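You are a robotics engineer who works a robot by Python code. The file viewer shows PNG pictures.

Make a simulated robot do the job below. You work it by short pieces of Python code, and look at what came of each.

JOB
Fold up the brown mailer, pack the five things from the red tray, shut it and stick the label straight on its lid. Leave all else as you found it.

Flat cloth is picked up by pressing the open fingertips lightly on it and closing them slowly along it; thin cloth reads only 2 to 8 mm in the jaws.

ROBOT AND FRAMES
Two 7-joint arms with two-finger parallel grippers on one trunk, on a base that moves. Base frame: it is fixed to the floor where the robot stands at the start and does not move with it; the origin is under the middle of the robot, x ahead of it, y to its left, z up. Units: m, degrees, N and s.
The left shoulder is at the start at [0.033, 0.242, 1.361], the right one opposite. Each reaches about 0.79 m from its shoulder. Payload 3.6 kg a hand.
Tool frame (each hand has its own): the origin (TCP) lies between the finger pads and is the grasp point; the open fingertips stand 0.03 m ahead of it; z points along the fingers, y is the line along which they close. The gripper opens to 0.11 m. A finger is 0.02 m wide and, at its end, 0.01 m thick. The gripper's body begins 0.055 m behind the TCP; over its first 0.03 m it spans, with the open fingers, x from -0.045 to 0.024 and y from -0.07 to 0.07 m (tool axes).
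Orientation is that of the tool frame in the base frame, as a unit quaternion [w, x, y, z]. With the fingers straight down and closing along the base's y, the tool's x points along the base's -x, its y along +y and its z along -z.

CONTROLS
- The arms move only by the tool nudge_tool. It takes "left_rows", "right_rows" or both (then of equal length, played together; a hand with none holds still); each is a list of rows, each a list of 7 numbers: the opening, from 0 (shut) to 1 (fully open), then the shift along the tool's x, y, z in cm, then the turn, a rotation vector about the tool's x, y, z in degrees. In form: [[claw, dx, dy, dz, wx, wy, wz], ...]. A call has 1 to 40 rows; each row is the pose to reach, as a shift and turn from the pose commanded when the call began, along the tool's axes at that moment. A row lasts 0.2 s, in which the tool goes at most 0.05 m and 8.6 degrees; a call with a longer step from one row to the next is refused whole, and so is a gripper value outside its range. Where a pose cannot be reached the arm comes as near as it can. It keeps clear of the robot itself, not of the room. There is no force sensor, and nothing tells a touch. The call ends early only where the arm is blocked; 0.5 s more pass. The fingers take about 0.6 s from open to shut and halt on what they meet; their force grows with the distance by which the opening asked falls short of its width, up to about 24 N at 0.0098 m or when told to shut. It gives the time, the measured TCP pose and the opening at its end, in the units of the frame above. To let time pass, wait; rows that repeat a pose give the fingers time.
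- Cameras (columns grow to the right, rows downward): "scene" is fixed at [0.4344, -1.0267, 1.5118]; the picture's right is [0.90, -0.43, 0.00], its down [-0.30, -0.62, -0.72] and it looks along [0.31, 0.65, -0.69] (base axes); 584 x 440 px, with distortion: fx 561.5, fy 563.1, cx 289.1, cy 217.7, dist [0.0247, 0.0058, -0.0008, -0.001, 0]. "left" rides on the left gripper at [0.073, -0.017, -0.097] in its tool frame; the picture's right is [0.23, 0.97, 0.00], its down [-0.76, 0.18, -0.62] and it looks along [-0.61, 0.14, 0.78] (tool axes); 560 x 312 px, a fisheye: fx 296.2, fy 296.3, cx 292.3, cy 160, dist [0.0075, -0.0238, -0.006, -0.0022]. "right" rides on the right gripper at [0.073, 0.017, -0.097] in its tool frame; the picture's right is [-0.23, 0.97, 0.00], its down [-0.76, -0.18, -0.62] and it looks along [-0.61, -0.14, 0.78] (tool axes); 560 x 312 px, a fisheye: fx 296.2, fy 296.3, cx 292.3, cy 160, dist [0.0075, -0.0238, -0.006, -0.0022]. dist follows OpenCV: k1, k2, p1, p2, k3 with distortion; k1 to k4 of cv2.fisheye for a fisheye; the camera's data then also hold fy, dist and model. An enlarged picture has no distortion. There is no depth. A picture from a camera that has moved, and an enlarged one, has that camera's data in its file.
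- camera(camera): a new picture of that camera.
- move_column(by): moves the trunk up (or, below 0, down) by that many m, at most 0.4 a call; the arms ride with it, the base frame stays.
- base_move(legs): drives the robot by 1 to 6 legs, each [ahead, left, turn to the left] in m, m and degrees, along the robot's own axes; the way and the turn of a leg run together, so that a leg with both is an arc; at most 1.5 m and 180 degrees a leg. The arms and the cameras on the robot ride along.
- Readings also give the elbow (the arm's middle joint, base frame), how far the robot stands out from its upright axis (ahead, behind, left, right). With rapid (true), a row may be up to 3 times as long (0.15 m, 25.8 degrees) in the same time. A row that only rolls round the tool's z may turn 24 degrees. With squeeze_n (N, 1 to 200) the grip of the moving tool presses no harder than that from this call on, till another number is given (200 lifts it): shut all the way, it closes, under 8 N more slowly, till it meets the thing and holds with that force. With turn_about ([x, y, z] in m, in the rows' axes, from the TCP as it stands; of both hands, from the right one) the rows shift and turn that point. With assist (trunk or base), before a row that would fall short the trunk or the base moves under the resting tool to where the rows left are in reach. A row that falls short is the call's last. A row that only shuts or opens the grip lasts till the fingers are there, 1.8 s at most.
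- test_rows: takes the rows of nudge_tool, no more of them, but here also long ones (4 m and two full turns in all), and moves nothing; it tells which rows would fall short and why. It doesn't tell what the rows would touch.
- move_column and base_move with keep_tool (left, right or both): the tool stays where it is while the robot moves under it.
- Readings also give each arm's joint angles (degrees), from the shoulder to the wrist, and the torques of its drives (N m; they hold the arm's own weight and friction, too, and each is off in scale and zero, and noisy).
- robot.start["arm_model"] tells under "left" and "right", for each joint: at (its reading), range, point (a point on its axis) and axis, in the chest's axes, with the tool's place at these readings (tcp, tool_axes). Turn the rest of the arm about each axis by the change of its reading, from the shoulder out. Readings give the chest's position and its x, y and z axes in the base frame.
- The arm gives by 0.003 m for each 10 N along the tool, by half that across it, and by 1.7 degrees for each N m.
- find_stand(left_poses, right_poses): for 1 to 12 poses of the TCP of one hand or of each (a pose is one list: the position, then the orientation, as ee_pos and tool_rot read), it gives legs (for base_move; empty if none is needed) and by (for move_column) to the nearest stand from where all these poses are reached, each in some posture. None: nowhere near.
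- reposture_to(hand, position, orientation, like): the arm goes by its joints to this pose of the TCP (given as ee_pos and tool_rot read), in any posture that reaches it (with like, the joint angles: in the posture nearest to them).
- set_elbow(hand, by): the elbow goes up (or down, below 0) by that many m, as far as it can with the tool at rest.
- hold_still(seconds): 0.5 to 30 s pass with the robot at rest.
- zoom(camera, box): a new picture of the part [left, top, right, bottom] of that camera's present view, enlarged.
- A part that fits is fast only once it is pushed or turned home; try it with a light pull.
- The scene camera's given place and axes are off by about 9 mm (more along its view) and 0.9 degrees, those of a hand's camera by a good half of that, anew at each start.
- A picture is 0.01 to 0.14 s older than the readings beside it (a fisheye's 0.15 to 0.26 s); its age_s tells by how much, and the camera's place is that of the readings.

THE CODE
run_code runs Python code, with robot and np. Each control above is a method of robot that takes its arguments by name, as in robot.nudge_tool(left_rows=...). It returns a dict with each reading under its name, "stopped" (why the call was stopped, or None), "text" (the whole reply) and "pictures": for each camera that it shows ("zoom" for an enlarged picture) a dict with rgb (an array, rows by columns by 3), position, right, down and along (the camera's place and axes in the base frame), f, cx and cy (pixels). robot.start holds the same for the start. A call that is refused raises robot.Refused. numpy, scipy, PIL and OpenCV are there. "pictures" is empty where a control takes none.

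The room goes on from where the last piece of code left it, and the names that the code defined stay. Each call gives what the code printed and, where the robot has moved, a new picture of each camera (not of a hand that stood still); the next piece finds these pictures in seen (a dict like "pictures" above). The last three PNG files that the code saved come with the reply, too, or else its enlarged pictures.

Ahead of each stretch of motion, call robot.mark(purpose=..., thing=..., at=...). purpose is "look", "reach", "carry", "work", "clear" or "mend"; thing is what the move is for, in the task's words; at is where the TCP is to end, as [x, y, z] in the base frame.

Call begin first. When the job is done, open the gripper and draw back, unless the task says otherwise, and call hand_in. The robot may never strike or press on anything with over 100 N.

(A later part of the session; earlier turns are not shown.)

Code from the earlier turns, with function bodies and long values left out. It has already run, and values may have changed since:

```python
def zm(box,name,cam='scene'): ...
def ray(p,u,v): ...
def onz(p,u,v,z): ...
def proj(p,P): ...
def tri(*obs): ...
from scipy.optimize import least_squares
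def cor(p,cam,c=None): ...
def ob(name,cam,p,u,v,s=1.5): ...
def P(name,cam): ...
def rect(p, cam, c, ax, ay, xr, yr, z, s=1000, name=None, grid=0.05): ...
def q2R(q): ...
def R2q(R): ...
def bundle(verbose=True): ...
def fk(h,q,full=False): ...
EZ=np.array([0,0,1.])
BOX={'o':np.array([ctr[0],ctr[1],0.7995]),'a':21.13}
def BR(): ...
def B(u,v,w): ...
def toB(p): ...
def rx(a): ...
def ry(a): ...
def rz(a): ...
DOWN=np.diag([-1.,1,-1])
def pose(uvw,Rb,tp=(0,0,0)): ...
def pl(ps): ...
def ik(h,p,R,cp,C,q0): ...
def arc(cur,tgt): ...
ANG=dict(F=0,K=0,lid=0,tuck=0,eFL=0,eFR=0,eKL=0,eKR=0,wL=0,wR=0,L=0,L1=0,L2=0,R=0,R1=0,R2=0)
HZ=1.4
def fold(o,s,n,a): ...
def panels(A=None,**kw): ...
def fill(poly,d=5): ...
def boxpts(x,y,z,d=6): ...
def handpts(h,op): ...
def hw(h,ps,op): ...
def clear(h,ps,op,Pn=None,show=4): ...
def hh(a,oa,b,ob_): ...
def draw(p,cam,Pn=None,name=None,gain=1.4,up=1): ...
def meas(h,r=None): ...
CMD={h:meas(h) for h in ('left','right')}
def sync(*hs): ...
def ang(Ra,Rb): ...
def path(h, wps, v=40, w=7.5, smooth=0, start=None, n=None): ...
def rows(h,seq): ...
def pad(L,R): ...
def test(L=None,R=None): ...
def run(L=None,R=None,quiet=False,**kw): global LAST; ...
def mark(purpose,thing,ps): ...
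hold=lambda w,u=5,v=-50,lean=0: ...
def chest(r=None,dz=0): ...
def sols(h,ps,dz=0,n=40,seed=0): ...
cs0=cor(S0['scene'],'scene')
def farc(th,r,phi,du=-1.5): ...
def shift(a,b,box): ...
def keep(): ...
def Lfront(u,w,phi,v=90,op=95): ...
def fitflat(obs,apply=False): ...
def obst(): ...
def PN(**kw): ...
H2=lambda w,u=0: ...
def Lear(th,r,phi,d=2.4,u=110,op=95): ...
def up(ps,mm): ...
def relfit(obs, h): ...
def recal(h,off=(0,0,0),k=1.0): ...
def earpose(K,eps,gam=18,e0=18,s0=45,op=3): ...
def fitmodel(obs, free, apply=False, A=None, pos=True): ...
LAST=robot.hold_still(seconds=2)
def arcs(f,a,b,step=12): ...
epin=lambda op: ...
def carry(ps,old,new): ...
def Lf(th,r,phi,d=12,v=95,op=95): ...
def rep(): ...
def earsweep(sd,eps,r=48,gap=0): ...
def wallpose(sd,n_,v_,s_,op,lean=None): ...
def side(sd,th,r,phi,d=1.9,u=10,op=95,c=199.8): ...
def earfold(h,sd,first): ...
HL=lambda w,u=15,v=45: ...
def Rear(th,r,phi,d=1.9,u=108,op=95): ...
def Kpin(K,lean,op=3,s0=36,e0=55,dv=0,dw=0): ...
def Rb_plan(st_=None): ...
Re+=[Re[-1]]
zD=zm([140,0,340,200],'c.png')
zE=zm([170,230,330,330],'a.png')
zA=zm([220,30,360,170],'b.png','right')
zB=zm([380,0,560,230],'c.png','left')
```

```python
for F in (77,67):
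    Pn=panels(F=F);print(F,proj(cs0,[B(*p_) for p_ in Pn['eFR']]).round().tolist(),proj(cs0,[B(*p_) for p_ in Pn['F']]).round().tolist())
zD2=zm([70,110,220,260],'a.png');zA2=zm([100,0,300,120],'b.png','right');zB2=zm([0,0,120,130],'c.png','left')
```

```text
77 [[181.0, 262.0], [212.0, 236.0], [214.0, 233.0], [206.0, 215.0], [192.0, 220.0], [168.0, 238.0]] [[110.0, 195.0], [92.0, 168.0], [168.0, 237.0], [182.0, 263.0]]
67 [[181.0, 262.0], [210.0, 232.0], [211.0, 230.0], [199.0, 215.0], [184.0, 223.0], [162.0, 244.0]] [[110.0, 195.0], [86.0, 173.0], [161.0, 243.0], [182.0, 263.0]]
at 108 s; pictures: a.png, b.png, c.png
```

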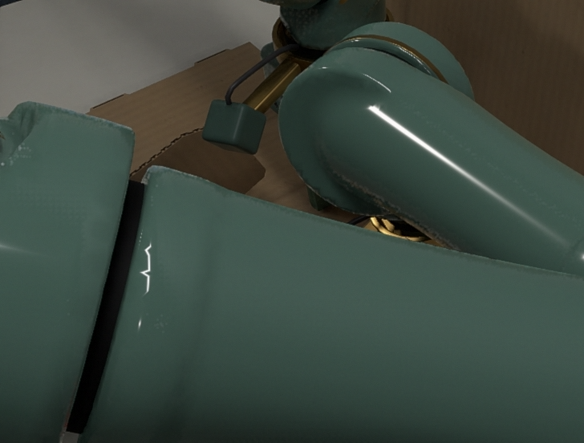

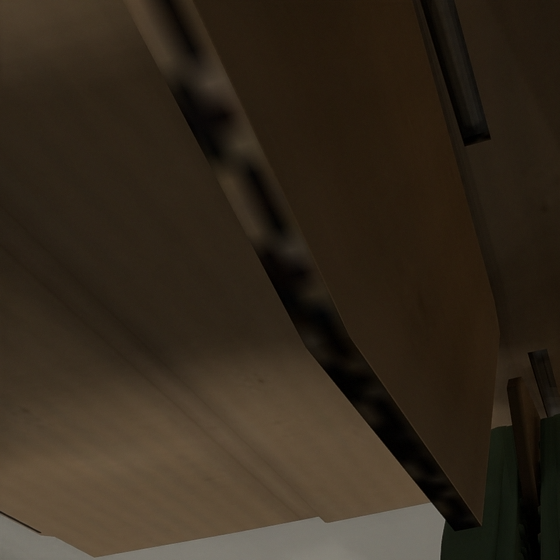

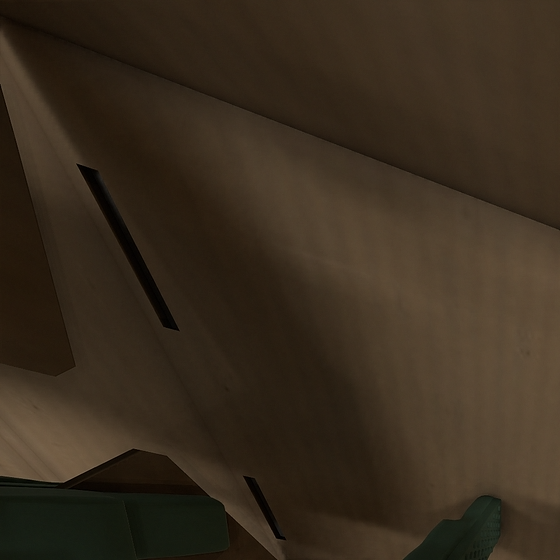

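```python
ANG.update(K=75.5,F=67,eKR=89,eKL=87.5,eFL=91,eFR=90)
def pinR(u,w,lean,v=-114.5): return pose((u,v,w),ry(-lean)@DOWN,(0,0,14))
print(toB(CMD['right'][0]+CMD['right'][1]@[0,0,0.014]))
Re=[(*CMD['right'],0.)]+path('right',[(pinR(19,30,18),0),(pinR(16,20,13),0)],v=5,w=3);Re+=[Re[-1]]
print(clear('right',Re[-1][:2],3,PN(K=90),8))
run(R=Re,squeeze_n=200)
zD=zm([140,0,340,200],'c.png');draw(zD,'scene',panels(K=88),name='c.png');zA=zm([220,30,360,170],'b.png','right');zB2=zm([0,20,140,170],'a.png','left')
```

```text
[  22.5 -114.5   37.4]
[(-1.0, 'f-', 'eKR'), (-0.6, 'f-', 'R'), (-0.5, 'f+', 'base'), (0.3, 'f-', 'base'), (1.0, 'f+', 'eKR'), (2.2, 'f+', 'table'), (2.2, 'f-', 'table'), (3.2, 'f+', 'R')]
left tcp [13.8 43.4 33.5] err [-0.2 -1.3  6.5] rot [ 0.1 -0.4 -0.4] op 90.0 q [91, 14, -117, 95, 100, -73, 102] tq [8.04, 1.14, 1.63, 0.97, -0.08, 0.19, 0.06] elb [-53. 292. 360.]
right tcp [  10.  -116.3   40.6] err [-2.9 -1.8  7. ] rot [ 0. -1. -0.] op 3.0 q [67, 34, -92, 114, 76, -99, 117] tq [7.47, 1.72, 2.14, -1.87, -0.04, 0.16, -0.09] elb [ -87. -396.  269.]
t 109.2 chest [0.2453, -0.3929, 1.2107] stopped None
at 109 s; pictures: scene, right, c.png, b.png, a.png
```

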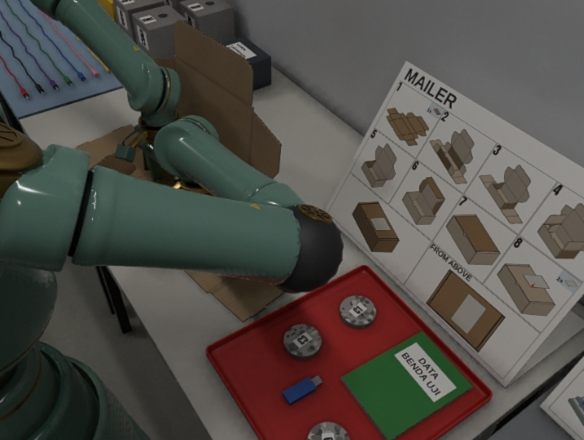

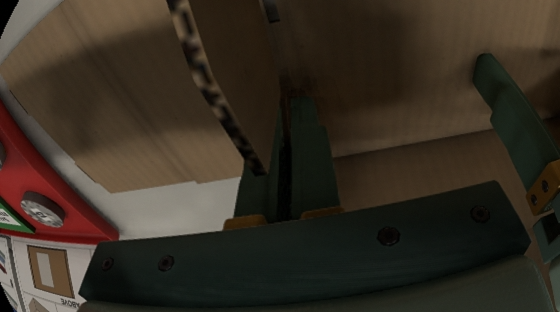

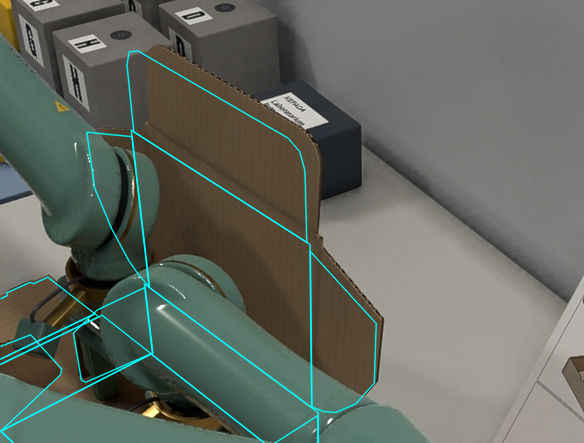

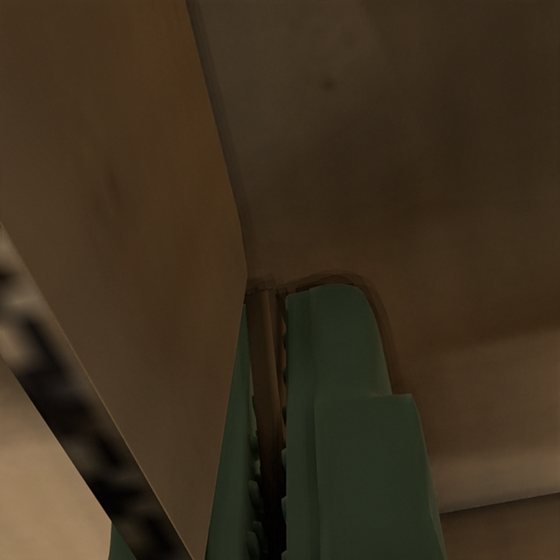

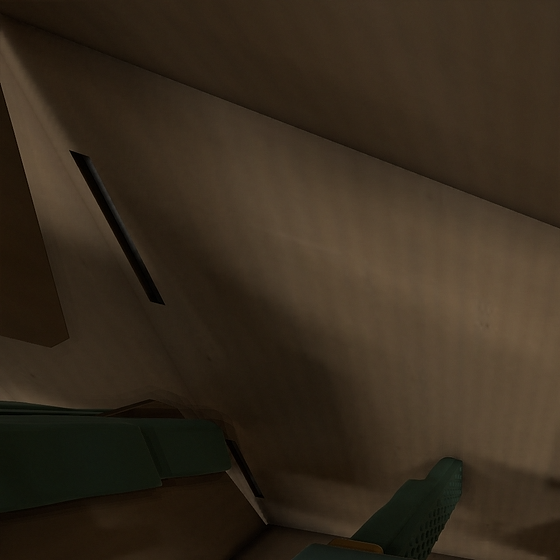

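```python
zB=zm([380,0,560,230],'c.png','left');zE=zm([170,230,330,330],'a.png');zF=zm([60,100,180,200],'b.png')
```

```text
at 109 s; pictures: c.png, a.png, b.png
```

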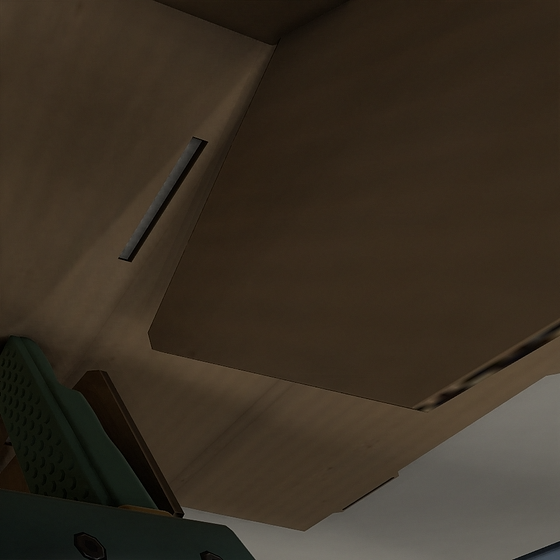

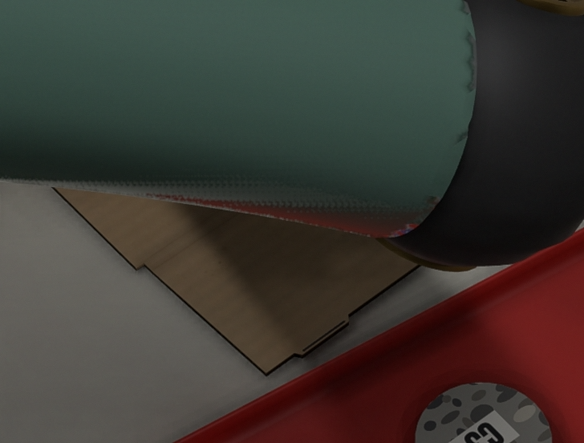

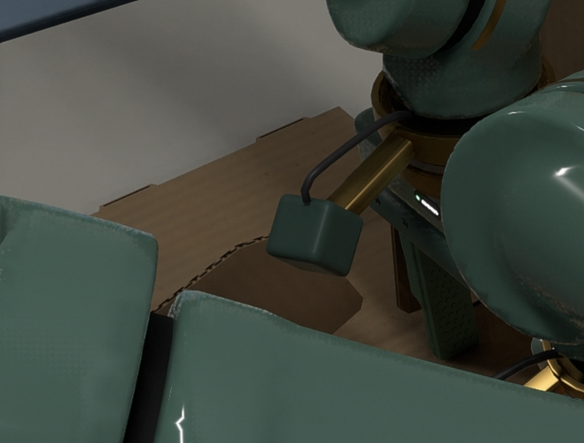

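```python
x=fitmodel([(None,(-70.6,-277.6,2.8),zE,'scene',267,373),(None,(-77.8,-196.4,2.8),zE,'scene',136,269),(None,(-25.3,111,2.8),zB,'left',118,260),(None,(-56.3,111,2.8),zB,'left',192,137),(None,(-77.5,115,2.8),zB,'left',275,44),(None,(-56.3,-115.5,2.8),zB2,'left',69,151),(None,(-25.3,-111,2.8),zB2,'left',165,305),
('L2',1,zF,'scene',339,107),('L2',1,zB,'left',305,531),('eKL',1,zB,'left',93,371),('eKL',3,zB,'left',179,515),('eFL',1,zB,'left',148,332),('eFL',3,zB,'left',427,410),('eFL',4,zF,'scene',237,247),('eFL',1,zF,'scene',361,304),('lid',1,zD,'scene',146,125),('lid',2,zD,'scene',322,238),('wR',5,zD,'scene',384,316)],['K','lid','eKL','eFL','F','L2'],True,A=dict(ANG,K=85));print(BOX)
```

```text
shift [-3.5   2.01 -1.12] {'K': 82.5, 'lid': 1.9, 'eKL': 86.9, 'eFL': 91.3, 'F': 67.4, 'L2': 5.5} res mm [-1.2 -1.3 -0.7 -2.   1.3 -0.5  0.7  1.7  0.  -1.7  0.1  2.3 -2.1 -1.  -0.7 -1.1 -1.1  0.2 -0.2  1.5 -0.  -0.6  1.5  0.4 -1.6 -1.9 -1.2  0.3 -2.   0.6  1.
 -0.3 -0.1  1.   0.1  2.5]
{'o': array([ 0.5793, -0.2606,  0.7992]), 'a': np.float64(17.599602206939764)}
at 109 s; pictures: none, as the robot has not moved
```

```python
Rh=path('right',[((CMD['right'][0]+BR()@np.array([-0.002,0,-0.0065]),CMD['right'][1]),0)],v=2.5)
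post=lambda u,v,w:pose((u,v,w),DOWN,(0,0,30))
La=path('left',[(post(10,46,40),60,25),(post(-10,62,92),10,30),(post(-42,113.5,96),0,30),(post(-42,113.5,85),0,10),(post(-30,113.5,79),0,8),(post(-18,113.5,71),0,8)],smooth=0.4);La+=[La[-1]]
La+=path('left',[(post(-26,116,94),0,20),(post(-8,175,96),50,35),(up(side(1,0,84,9,u=3),40),95,35),(side(1,0,83,9,d=-6,u=3),95,20),(side(1,0,83,9,d=0.6,u=3),95,5)],start=La[-1],smooth=0.5);La+=[La[-1]]*2
print(len(La),[hh(a[:2],a[2],Rh[-1][:2],3) for a in La[:8]]);print([clear('left',a[:2],a[2],PN(),1) for a in La[1:]]);t=test(La)
```

```text
23 [40.8, 43.8, 55.3, 71.9, 94.3, 116.2, 119.9, 117.5]
[[(27.2, 'f+', 'eKL')], [(33.4, 'f+', 'eFL')], [(33.1, 'f+', 'eFL')], [(15.4, 'f+', 'eFL')], [(9.1, 'f+', 'eFL')], [(1.8, 'f+', 'eFL')], [(-0.4, 'f+', 'eFL')], [(-0.6, 'f+', 'eFL')], [(-0.6, 'f+', 'eFL')], [(-0.3, 'f+', 'eFL')], [(-0.3, 'f+', 'eFL')], [(3.5, 'f-', 'eFL')], [(11.7, 'f-', 'eFL')], [(26.8, 'f-', 'eFL')], [(35.7, 'f-', 'eKL')], [(47.2, 'f-', 'eKL')], [(26.9, 'f+', 'L2')], [(9.8, 'f+', 'L2')], [(4.0, 'f+', 'table')], [(-0.8, 'f+', 'table')], [(-0.8, 'f+', 'table')], [(-0.8, 'f+', 'table')]]
every row is in reach
at 109 s; pictures: scene
```

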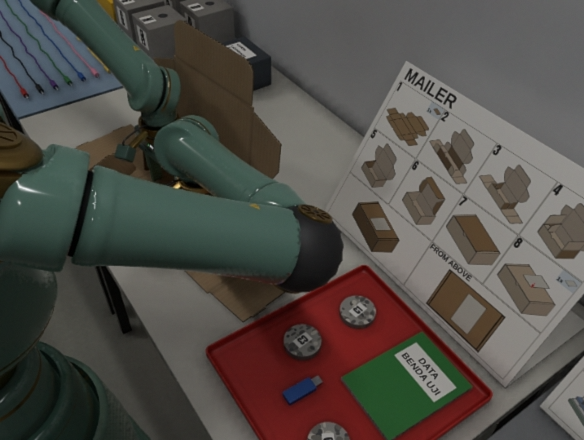

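```python
La=path('left',[(post(10,46,40),60,25),(post(-10,62,92),10,30),(post(-42,113.5,96),0,30),(post(-42,113.5,85),0,10),(post(-31,113.5,79.5),0,8),(post(-21,113.5,73),0,8)],smooth=0.4);La+=[La[-1]]
Lb=path('left',[(post(-28,116,94),0,20),(post(-8,175,96),50,35),(up(side(1,0,84,9,u=3),40),95,35),(side(1,0,83,9,d=-6,u=3),95,20),(side(1,0,83,9,d=0.6,u=3),95,5)],start=La[-1],smooth=0.5);Lb+=[Lb[-1]]*2
mark('work','front and back wall of the mailer',La[-1]);run(La,Rh)
if not LAST['stopped']:
    mark('reach','left side flap of the mailer',Lb[-1]);run(Lb)
    zA=zm([290,10,470,190],'a.png','left');draw(zA,'left',name='a.png');zF=zm([70,90,230,220],'b.png');zD=zm([140,0,340,200],'c.png')
```

```text
left tcp [-20.9 115.2 105.6] err [0.1 1.7 2.6] rot [-0.  -0.1 -0.4] op 0.0 q [102, 30, -118, 117, 103, -77, 105] tq [8.49, -0.33, 3.64, 2.33, 0.39, 0.48, -0.1] elb [-79. 372. 418.]
right tcp [  15.9 -117.    35.5] err [-0.7 -0.8  8.4] rot [ 0.  -1.1 -0.2] op 2.7 q [66, 34, -92, 114, 75, -99, 117] tq [5.15, 1.39, 0.16, -0.95, 0.95, 0.53, -0.04] elb [ -76. -397.  267.]
t 111.6 chest [0.2467, -0.3928, 1.2106] stopped None
left tcp [  3.8 241.4  39.5] err [0.8 0.9 1.6] rot [ 0.4 -0.2 -0.1] op 94.6 q [90, 52, -116, 107, 98, -64, 70] tq [9.7, 0.63, 4.2, 1.78, -0.08, 0.43, -0.13] elb [-160.  460.  374.]
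right tcp [  15.8 -117.1   35.5] err [-0.8 -0.9  8.4] rot [ 0.1 -1.1 -0. ] op 2.7 q [66, 34, -92, 114, 75, -99, 117] tq [5.1, 1.47, -0.01, -0.77, 1.07, 0.56, -0.02] elb [ -74. -402.  267.]
t 113.8 chest [0.2464, -0.3929, 1.2106] stopped None
at 114 s; pictures: scene, right, left, a.png, b.png, c.png
```

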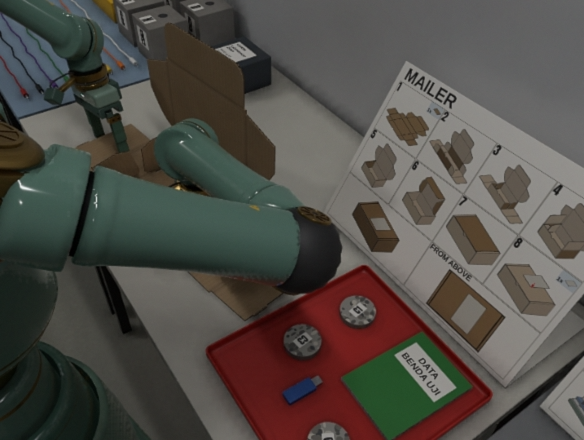

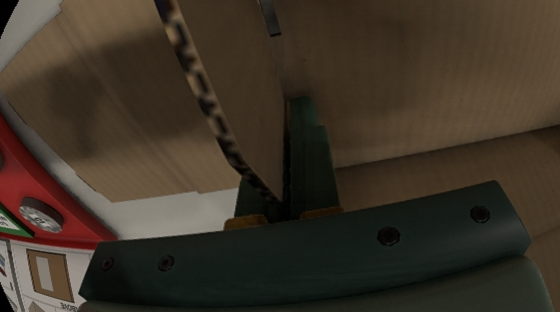

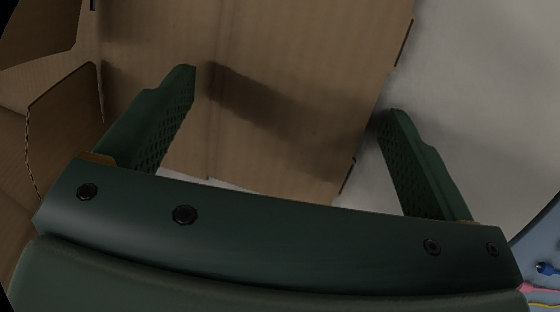

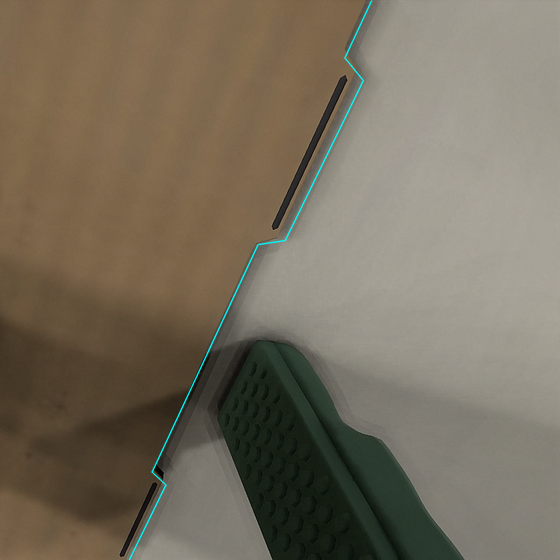

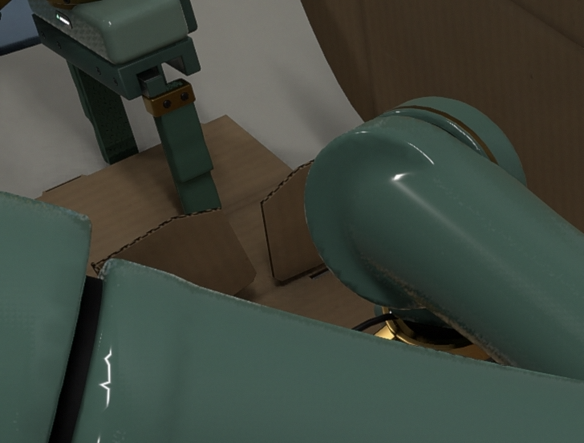

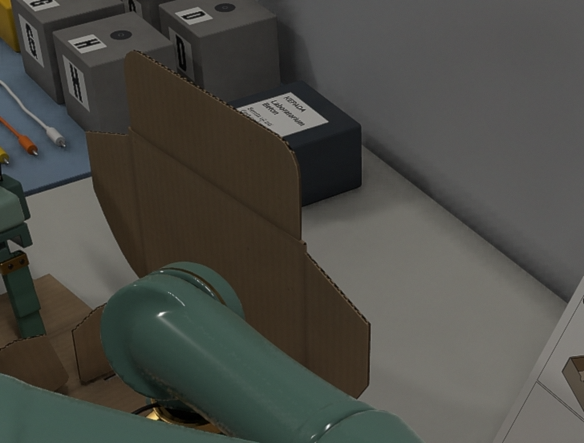

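```python
zB=zm([0,0,160,200],'a.png','left')
```

```text
at 114 s; pictures: a.png
```

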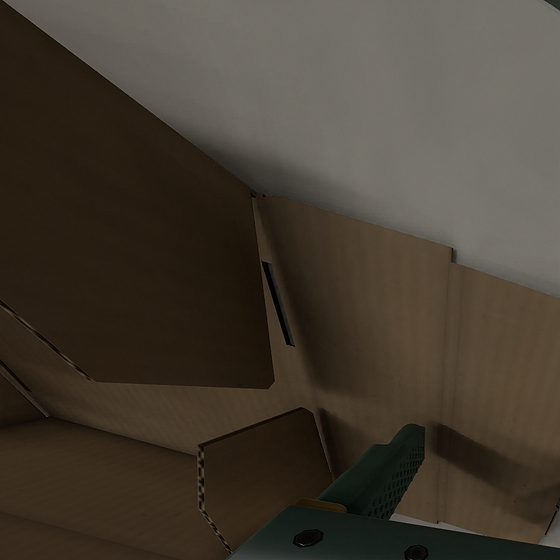

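```python
x=fitmodel([(None,(-77.8,196.4,2.8),zB,'left',452,248),(None,(-25.3,115.5,2.8),zB,'left',294,346),(None,(-77.5,115,2.8),zB,'left',256,196),(None,(77.8,196.4,2.8),zB,'left',437,524),
('L2',1,zF,'scene',227,115),('L2',6,zA,'left',257,243),('L2',5,zA,'left',155,467),('eKL',1,zB,'left',311,412),('eKL',3,zB,'left',201,446),('eKL',3,zF,'scene',262,203),('eFL',1,zB,'left',274,383),('eFL',3,zB,'left',94,380),('eFL',3,zF,'scene',220,209),('eFL',1,zF,'scene',256,276),('lid',1,zD,'scene',131,129),('lid',2,zD,'scene',305,242),('wR',5,zD,'scene',370,322)],['K','lid','eKL','eFL','F','L2'],True,A=dict(ANG,K=89,F=78))
def chain(sd,al,be,ri,off=1.5):
    # point on the inner wall's outer face, ri from its crease; angles: outer wall al, total strip bend be
    o,s,n=fold(np.array([0,sd*117.5,HZ]),np.array([0,sd*1.,0]),EZ,al);o,s,n=fold(o+79*s,s,n,be/2);o,s,n=fold(o+6.5*s,s,n,be/2)
    return o+ri*s-off*n
def Opose(sd,pt,phi,op,u=2): return pose((u,pt[1],pt[2]),rx(-sd*phi)@DOWN,(0,sd*op/2,30))
def catch(h,sd,u=2):
    S=path(h,[(side(sd,0,79.5,9,d=0.6,u=u),95,4),(side(sd,0,73.6,9,d=0.6,u=u),95,4)])
    S+=path(h,[(side(sd,th,r,ph,d=dd,u=u),95,vv) for th,r,ph,dd,vv in ((8,73.8,13,3,6),(16,73.6,20,3,9),(27,73,29,3,12),(38,71.5,37,3,13),(48,68,42,2,13))],start=S[-1])
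    return S
La=catch('left',1)
Lb=path('left',[(Opose(1,chain(1,al,be,ri),ph,op),op,13) for al,be,ri,ph,op in ((3,47,50,42,95),(12,42,34,42,90),(30,40,30,40,80),(50,40,30,36,75),(70,42,30,32,70),(88,48,31,28,68),(90,66,33,22,66))],start=La[-1],smooth=0.4)
t=test(La+Lb);print(len(La),len(Lb));print([clear('left',a[:2],a[2],{k:v for k,v in PN().items() if k[0]!='L'},1) for a in Lb[::3]])
```

```text
shift [2.45 0.31 0.47] {'K': 88.0, 'lid': -0.1, 'eKL': 89.5, 'eFL': 91.4, 'F': 76.3, 'L2': 4.5} res mm [-0.2  1.7  3.   1.7 -1.9 -1.4  0.4  0.9 -1.5  0.6  0.1 -0.1 -0.2  0.5 -1.   1.4  1.1  0.4  0.7  1.5 -1.4 -1.2  0.4  0.7 -0.7 -0.1 -3.2  1.8 -0.5 -0.1  0.9
  1.6  1.   1.3]
every row is in reach
10 15
[[(39.9, 'f+', 'table')], [(44.6, 'body', 'wL')], [(37.4, 'body', 'wL')], [(36.1, 'body', 'wL')], [(30.5, 'f+', 'eFL')]]
at 114 s; pictures: scene
```

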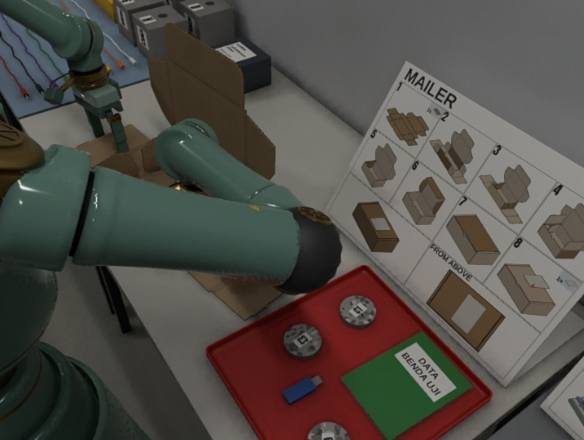

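```python
La+=[La[-1]];mark('work','left side wall of the mailer',Lb[-1]);run(La)
zA=zm([200,10,470,210],'a.png','left');zF=zm([70,90,230,220],'b.png')
```

```text
left tcp [  3.6 229.7 106.3] err [1.6 0.9 1.8] rot [ 0.3 -0.2  0.1] op 94.9 q [84, 65, -104, 104, 137, -55, 28] tq [9.43, 2.98, 5.97, 2.82, 0.59, 0.36, -0.04] elb [-218.  498.  367.]
right tcp [  12.5 -117.5   35.5] err [-0.7 -0.9  8.4] rot [ 0.1 -1.1 -0. ] op 2.7 q [66, 34, -92, 114, 75, -99, 117] tq [4.27, 1.45, 0.06, -0.15, 0.86, 0.71, -0.05] elb [ -80. -402.  267.]
t 116.4 chest [0.2467, -0.3927, 1.2105] stopped None
at 116 s; pictures: scene, left, a.png, b.png
```

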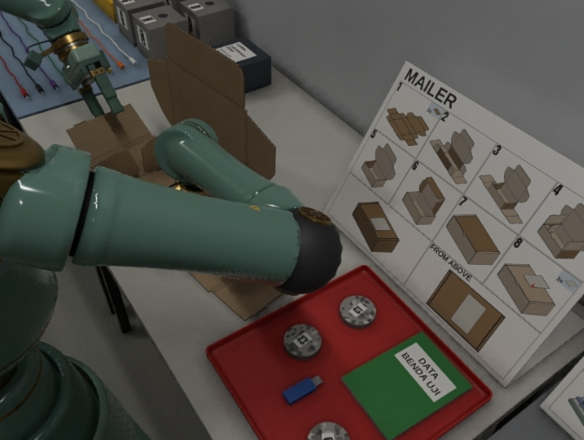

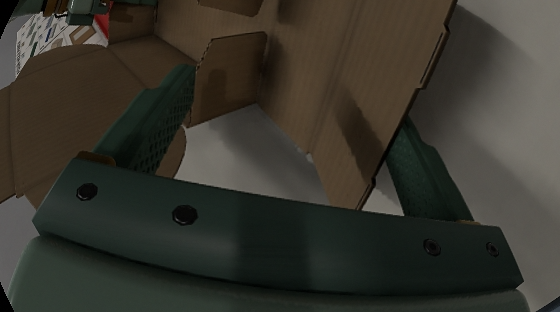

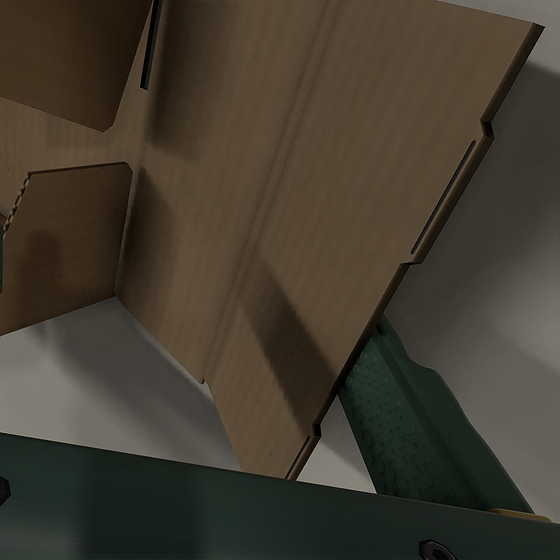

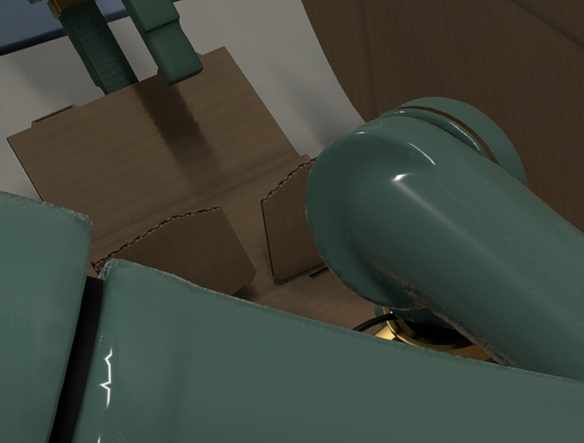

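```python
x=fitmodel([(None,(-25.3,115.5,2.8),zA,'left',149,90),(None,(77.5,117,2.8),zA,'left',118,296),('L',1,zA,'left',202,383),('L',1,zF,'scene',309,155),('L2',1,zF,'scene',225,46),('L2',10,zF,'scene',7,138),('L2',10,zA,'left',538,25),('L2',6,zA,'left',404,264)],['L','L2'],A=dict(ANG,L=15,L2=25))
p,R=meas('left');print(R.T@(B(*panels(L=x[3],L2=x[4])['L2'][6])-p)*1000)
```

```text
shift [-0.83 -1.69 -0.24] {'L': 13.8, 'L2': 23.9} res mm [ 1.4 -0.4 -0.5  0.7 -0.8  0.2 -1.8 -0.3 -0.3  1.   0.7  0.3 -0.6  0.5 -0.1 -0.3]
[29.6824 48.2071  9.0745]
at 116 s; pictures: none, as the robot has not moved
```

```python
Lb=path('left',[(Opose(1,chain(1,al,be,ri),ph,op),op,13) for al,be,ri,ph,op in ((17,28,45,42,92),(24,30,32,42,88),(40,34,30,39,80),(56,38,30,36,75),(72,42,30,32,70),(88,48,31,28,68),(89.5,66,33,22,66))],smooth=0.4);Lb+=[Lb[-1]]*2
run(Lb)
zA=zm([130,0,450,210],'a.png','left');zF=zm([70,90,230,220],'b.png')
```

```text
left tcp [  1.4  68.  143.8] err [-0.6  2.   2.7] rot [ 0.5 -0.3 -0.1] op 67.6 q [102, 34, -114, 114, 107, -56, 88] tq [11.83, -0.19, 6.08, 1.41, -0.02, 0.89, -0.13] elb [-93. 394. 423.]
right tcp [  12.6 -117.4   35.5] err [-0.7 -0.8  8.4] rot [ 0.  -1.1 -0. ] op 2.7 q [66, 34, -92, 114, 74, -99, 117] tq [4.69, 1.45, 0.02, -0.62, 0.89, 0.87, -0.07] elb [ -83. -399.  268.]
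t 119.9 chest [0.2461, -0.3919, 1.213] stopped None
at 120 s; pictures: scene, left, a.png, b.png
```

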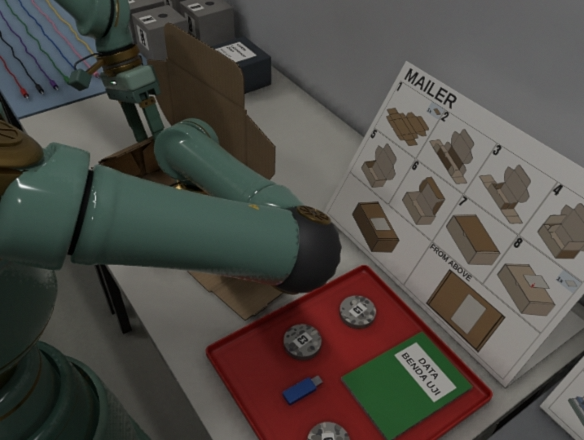

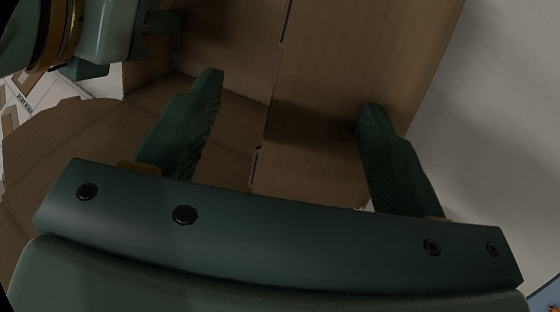

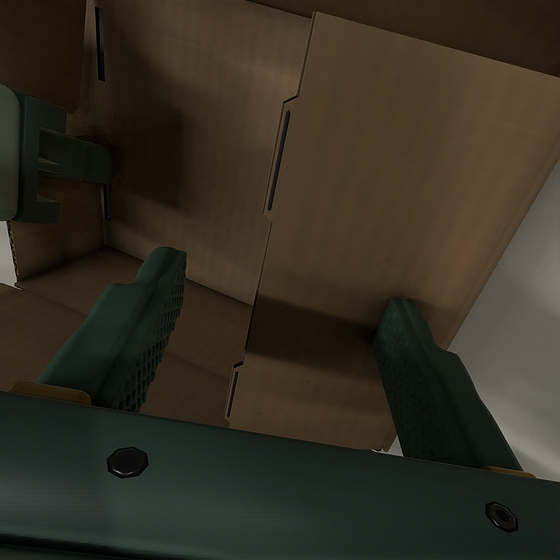

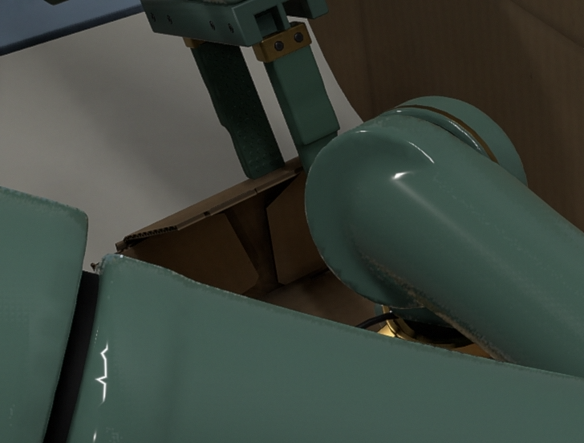

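```python
def fit2(obs,sd='L',A=None,extra=[]):
    A=dict(ANG if A is None else A)
    def r(x):
        Pn=panels(A,**{sd:x[3],sd+'1':x[4]/2+x[5],sd+'2':x[4]/2-x[5]});Rm=rz(x[2]);out=[]
        for pn,i,p,cam,u,v in obs:
            pt=Pn[pn][i] if pn else np.array(i,float)
            out.append((proj(cor(p,cam),B(*(Rm@pt+[x[0],x[1],0])))[0]-[u,v])/p['f']*np.linalg.norm(B(*pt)-p['position'])*1000)
        return np.concatenate(out+[x[:3]*[.3,.3,1],[x[5]/10]])
    s=least_squares(r,[0,0,0,90,70,0]);print('shift',s.x[:3].round(2),'alpha, beta, skew',s.x[3:].round(1),'res',s.fun[:-4].round(1));return s.x
x=fit2([(None,(-25.3,-111,2.8),zA,'left',105,81),(None,(76,-113,2.8),zA,'left',105,247),('L2',10,zA,'left',314,11),('L2',1,zA,'left',229,428),('L2',6,zA,'left',272,220),('L2',5,zA,'left',243,360),('L',1,zA,'left',386,452),('L2',10,zF,'scene',124,237)])
Pn=panels(L=x[3],L1=x[4]/2+x[5],L2=x[4]/2-x[5]);draw(zF,'scene',Pn,name='b.png');draw(zA,'left',Pn,name='a.png')
p,R=meas('left');print(toB(p+R@[0,0.0338,0.03]),Pn['L2'][[0,1]])
```

```text
shift [-2.57  1.35  0.49] alpha, beta, skew [91.  56.1 -9.2] res [-1.  -4.4  3.7 -2.   3.  -6.   1.2  7.   2.3 -3.2  2.2 -0.2  2.3 -2.7 24.1 -5.9]
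[  1.6843  88.3979 103.4882] [[ 74.     113.9132  86.5009]
 [ 70.6     51.287  127.0364]]
at 120 s; pictures: b.png, a.png
```

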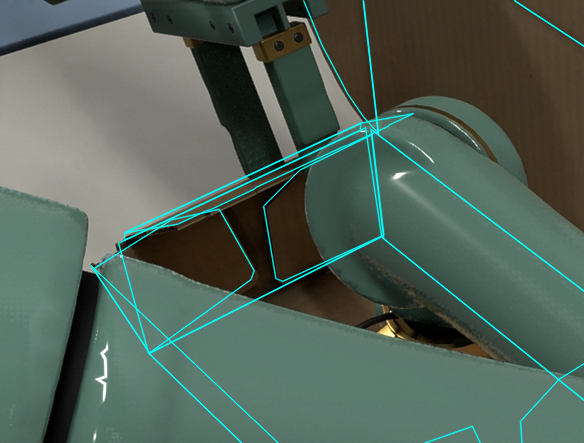

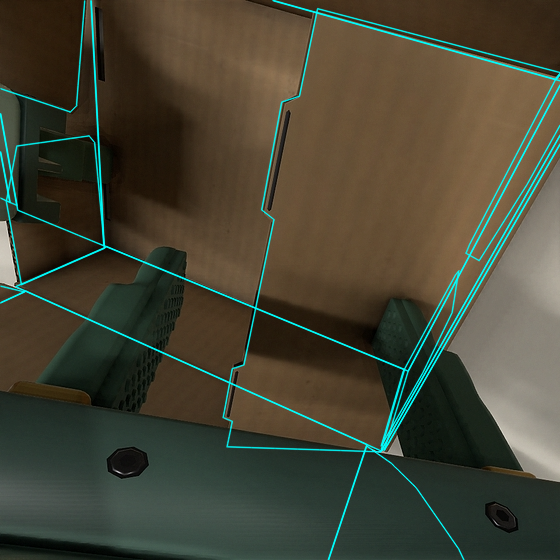

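```python
x=fit2([(None,(-25.3,-111,2.8),zA,'left',105,81),(None,(76,-113,2.8),zA,'left',105,247),('L2',10,zA,'left',314,11),('L2',6,zA,'left',272,220),('L2',5,zA,'left',243,360),('L2',10,zF,'scene',178,227),('L2',11,zF,'scene',124,238),('L',2,zF,'scene',118,247)])
Pn=panels(L=x[3],L1=x[4]/2+x[5],L2=x[4]/2-x[5]);draw(zF,'scene',Pn,name='b.png');draw(zA,'left',Pn,name='a.png')
print(Pn['L2'][[0,1]])
```

```text
shift [0.31 0.21 0.34] alpha, beta, skew [90.9 56.4  2.7] res [-2.  -0.6  2.5  0.3 -0.6 -1.1 -0.4 -0.9 -0.3  0.9  0.5 -0.3  0.5 -1.8 -0.2 -2.2]
[[ 74.     112.796   85.9111]
 [ 70.6     50.0351 126.2376]]
at 120 s; pictures: b.png, a.png
```

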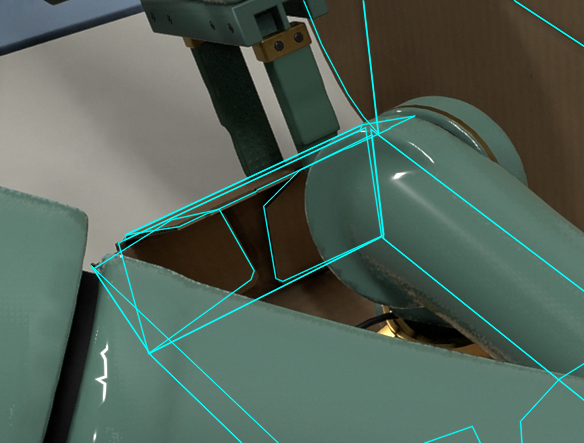

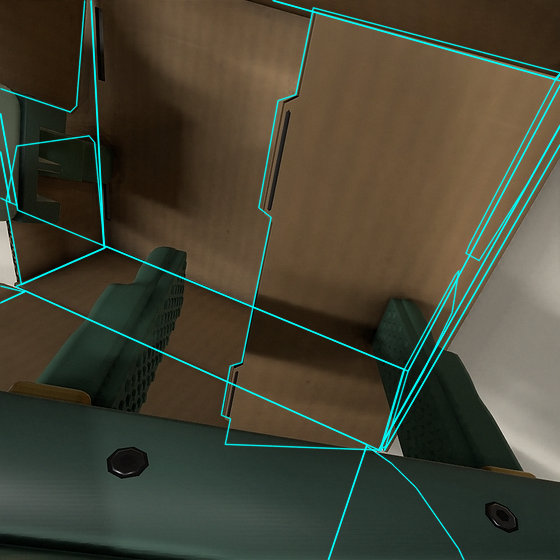

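```python
def Ipose(sd,pt,phi,op,u=2): return pose((u,pt[1],pt[2]),rx(-sd*phi)@DOWN,(0,-sd*op/2,30))
def roll1(h,sd,u=2):
    wp=[(Opose(sd,chain(sd,90,80,31),21,66,u),66,7),(Opose(sd,chain(sd,90,94,30),19,56,u),56,7),(Opose(sd,chain(sd,90,96,30),15,20,u),20,7),(Ipose(sd,chain(sd,90,94,50),-4,20,u),20,7),(Ipose(sd,chain(sd,90,94,50),-6,76,u),76,14)]
    for ps_,ph,vo in ((106,-4,134),(120,0,126),(135,0,123)):
        pt=chain(sd,90,ps_,50);op=vo-abs(pt[1]);wp.append((Ipose(sd,pt,ph,op,u),op,8))
    return path(h,wp)
def roll2(h,sd,u=2):
    wp=[]
    for ps_,vo in ((147,122),(158,121.5),(168,121),(177,120.5)):
        pt=chain(sd,90,ps_,50);op=vo-abs(pt[1]);wp.append((Ipose(sd,pt,0,op,u),op,5))
    S=path(h,wp);return S+[(*S[-1][:2],0.)]
La=roll1('left',1);La+=[La[-1]];print(len(La),min(hh(a[:2],a[2],CMD['right'],3) for a in La),[clear('left',a[:2],a[2],{k:v for k,v in PN().items() if k[0]!='L'},1) for a in La[::3]]);t=test(La)
if 'every' in t['text']:
    mark('work','left inner wall of the mailer',La[-1]);run(La)
    zA=zm([130,0,450,210],'a.png','left');zF=zm([70,90,230,220],'b.png')
```

```text
16 69.5 [[(26.9, 'f+', 'eFL')], [(23.2, 'f+', 'eFL')], [(23.3, 'f+', 'eFL')], [(30.1, 'f+', 'eFL')], [(11.7, 'f+', 'eKL')], [(6.5, 'f+', 'eKL')]]
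every row is in reach
left tcp [ 1.7 98.1 82.2] err [-0.3 -1.   3.6] rot [-0.3 -0.3 -0.1] op 47.9 q [103, 23, -124, 108, 104, -68, 100] tq [9.4, 1.02, 2.64, 0.84, 0.07, -0.1, -0.16] elb [-63. 338. 425.]
right tcp [  12.6 -117.4   35.5] err [-0.7 -0.8  8.4] rot [-0.1 -1.  -0.2] op 2.7 q [66, 34, -92, 114, 75, -99, 117] tq [4.51, 2.31, -0.12, -0.31, 0.92, 0.49, 0.09] elb [ -83. -399.  268.]
t 123.4 chest [0.2466, -0.3919, 1.2144] stopped None
at 124 s; pictures: scene, left, a.png, b.png
```

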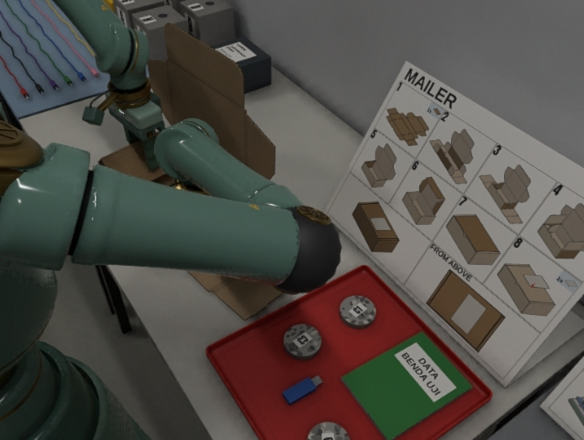

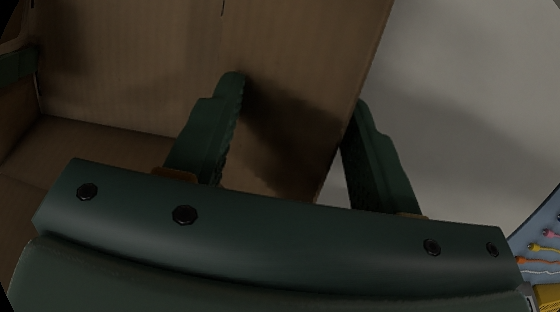

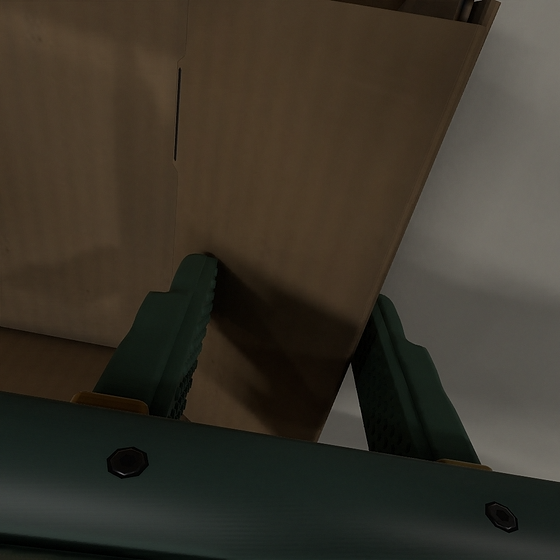

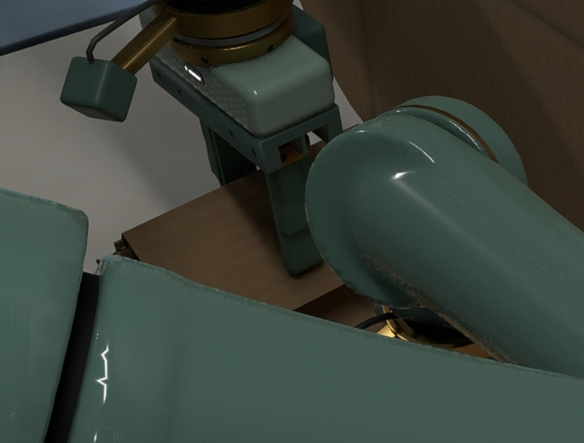

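```python
La=roll2('left',1);La+=[La[-1]];print(len(La));run(La)
zA=zm([200,0,420,200],'a.png','left');zF=zm([70,110,210,230],'b.png');zG=zm([400,0,560,190],'c.png','right')
```

```text
7
left tcp [  2.2 104.8  71.5] err [ 0.2 -8.8 10.8] rot [-2.1 -0.4 -0.2] op 31.0 q [101, 25, -124, 108, 101, -65, 98] tq [5.98, 7.24, -6.62, -2.45, -1.27, -3.96, -0.1] elb [-66. 348. 415.]
right tcp [  12.3 -116.9   35.5] err [-0.9 -0.3  8.4] rot [ 0.3 -1.  -0.1] op 2.7 q [66, 34, -92, 113, 75, -99, 117] tq [4.18, 4.57, -1.32, -0.71, 1.21, -0.29, 0.04] elb [ -84. -399.  269.]
t 126.2 chest [0.2466, -0.3949, 1.2114] stopped None
at 127 s; pictures: scene, left, a.png, b.png, c.png
```

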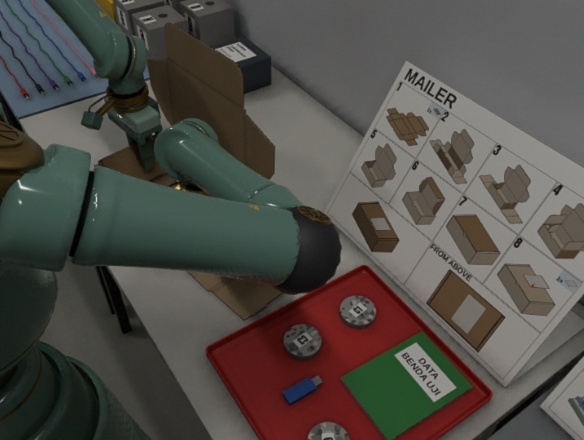

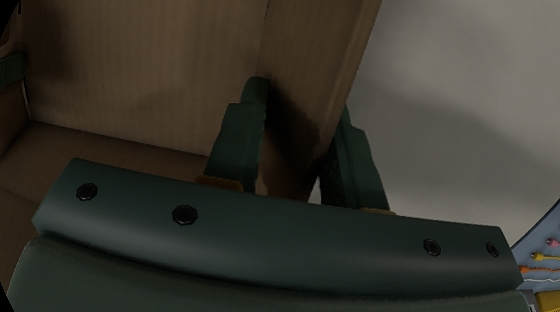

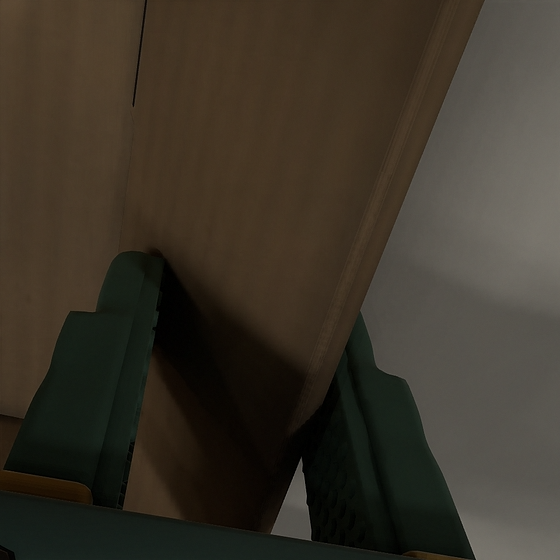

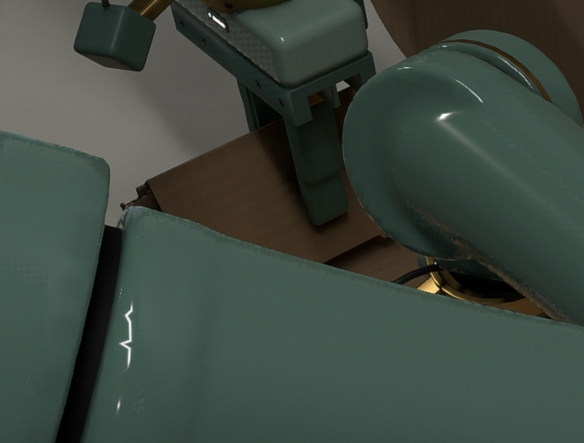

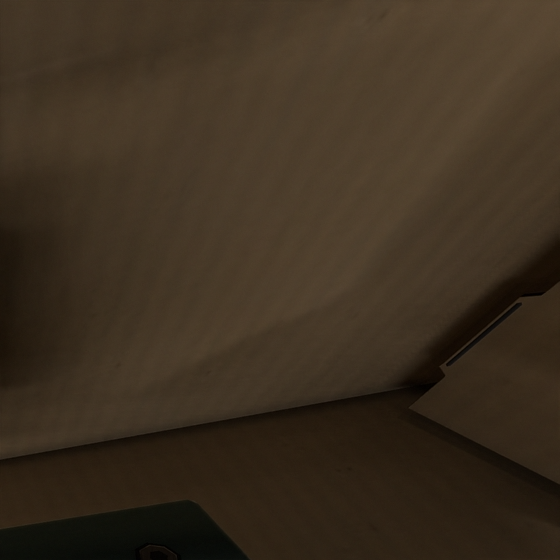

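```python
zH=zm([105,150,165,200],'b.png');zI=zm([260,0,420,90],'a.png','left');zJ=zm([470,60,560,190],'c.png','right')
x=fit2([(None,(76,-113,2.8),robot.camera(camera='left')['pictures']['left'],'left',29,120),('L2',1,zG,'right',410,407),('L2',3,zG,'right',440,368),('L2',4,zG,'right',519,298),('L2',7,zA,'left',133,106),('L2',11,zF,'scene',148,181)],A=dict(ANG))
p,R=meas('left');print(toB(p+R@[0,-0.0155,0.03]),toB(p+R@[0,0.0155,0.03]))
Pn=panels(L=x[3],L1=x[4]/2+x[5],L2=x[4]/2-x[5]);print(Pn['L2'][[0,1,3]],Pn['L'][1])
```

```text
shift [-3.53  8.56 -0.19] alpha, beta, skew [ 92.5 146.6 -22.3] res [-2.1  3.2 -0.4  2.  -1.1 -0.7 -1.  -0.3  2.8 -1.5 -5.  -0.1]
[ 2.3172 88.235  42.1014] [  2.4502 119.213   40.9418]
[[ 74.     108.8237  84.1954]
 [ 70.6     70.4974  20.1933]
 [ 53.      68.4938  16.8474]] [ 77.7    114.0454  80.3244]
at 129 s; pictures: b.png, a.png, c.png
```

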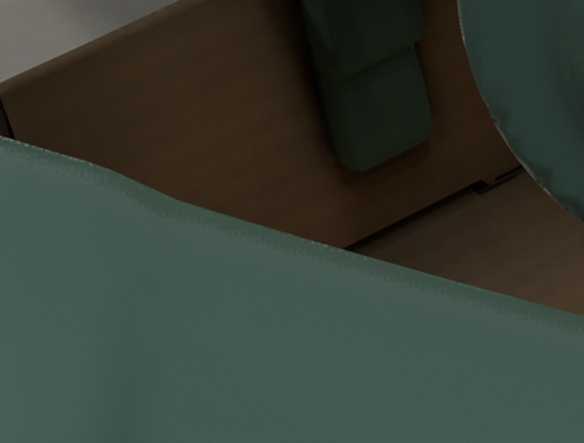

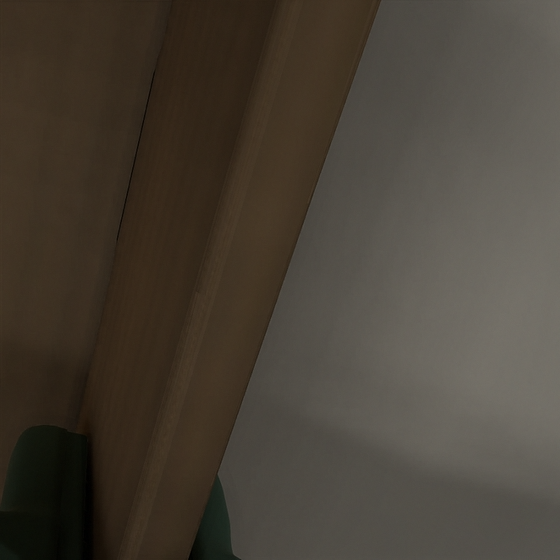

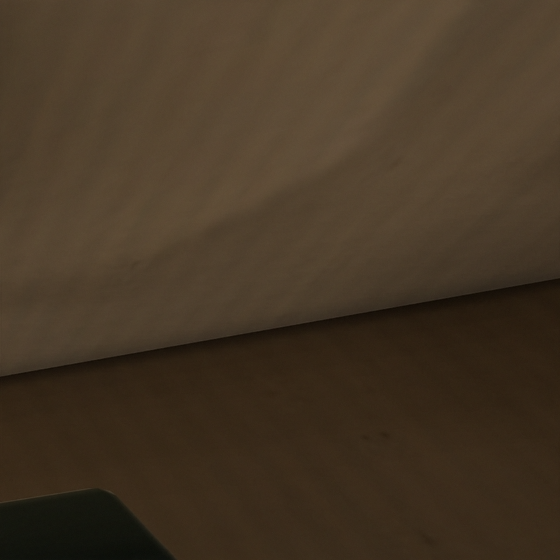

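```python
LAST=robot.hold_still(seconds=1.0);rep()
zA=zm([200,0,420,200],'a.png','left');zF=zm([70,110,210,230],'b.png');zG=zm([400,0,560,190],'c.png','right')
```

```text
left tcp [  1.9 116.1  62.2] err [-0.1  2.4  1.5] rot [ 0.3 -0.3 -0.2] op 8.1 q [101, 24, -126, 107, 101, -67, 99] tq [11.24, 1.14, 3.95, 0.52, 0.0, -0.14, -0.19] elb [-65. 345. 416.]
right tcp [  12.1 -115.2   34.9] err [-1.1  1.4  7.8] rot [ 0.2 -1.  -0.2] op 2.7 q [66, 34, -92, 114, 75, -98, 117] tq [5.17, 2.84, -0.47, -1.06, 1.13, 0.06, -0.1] elb [ -80. -397.  266.]
t 130.1 chest [0.2462, -0.3923, 1.212] stopped None
at 130 s; pictures: scene, left, a.png, b.png, c.png
```

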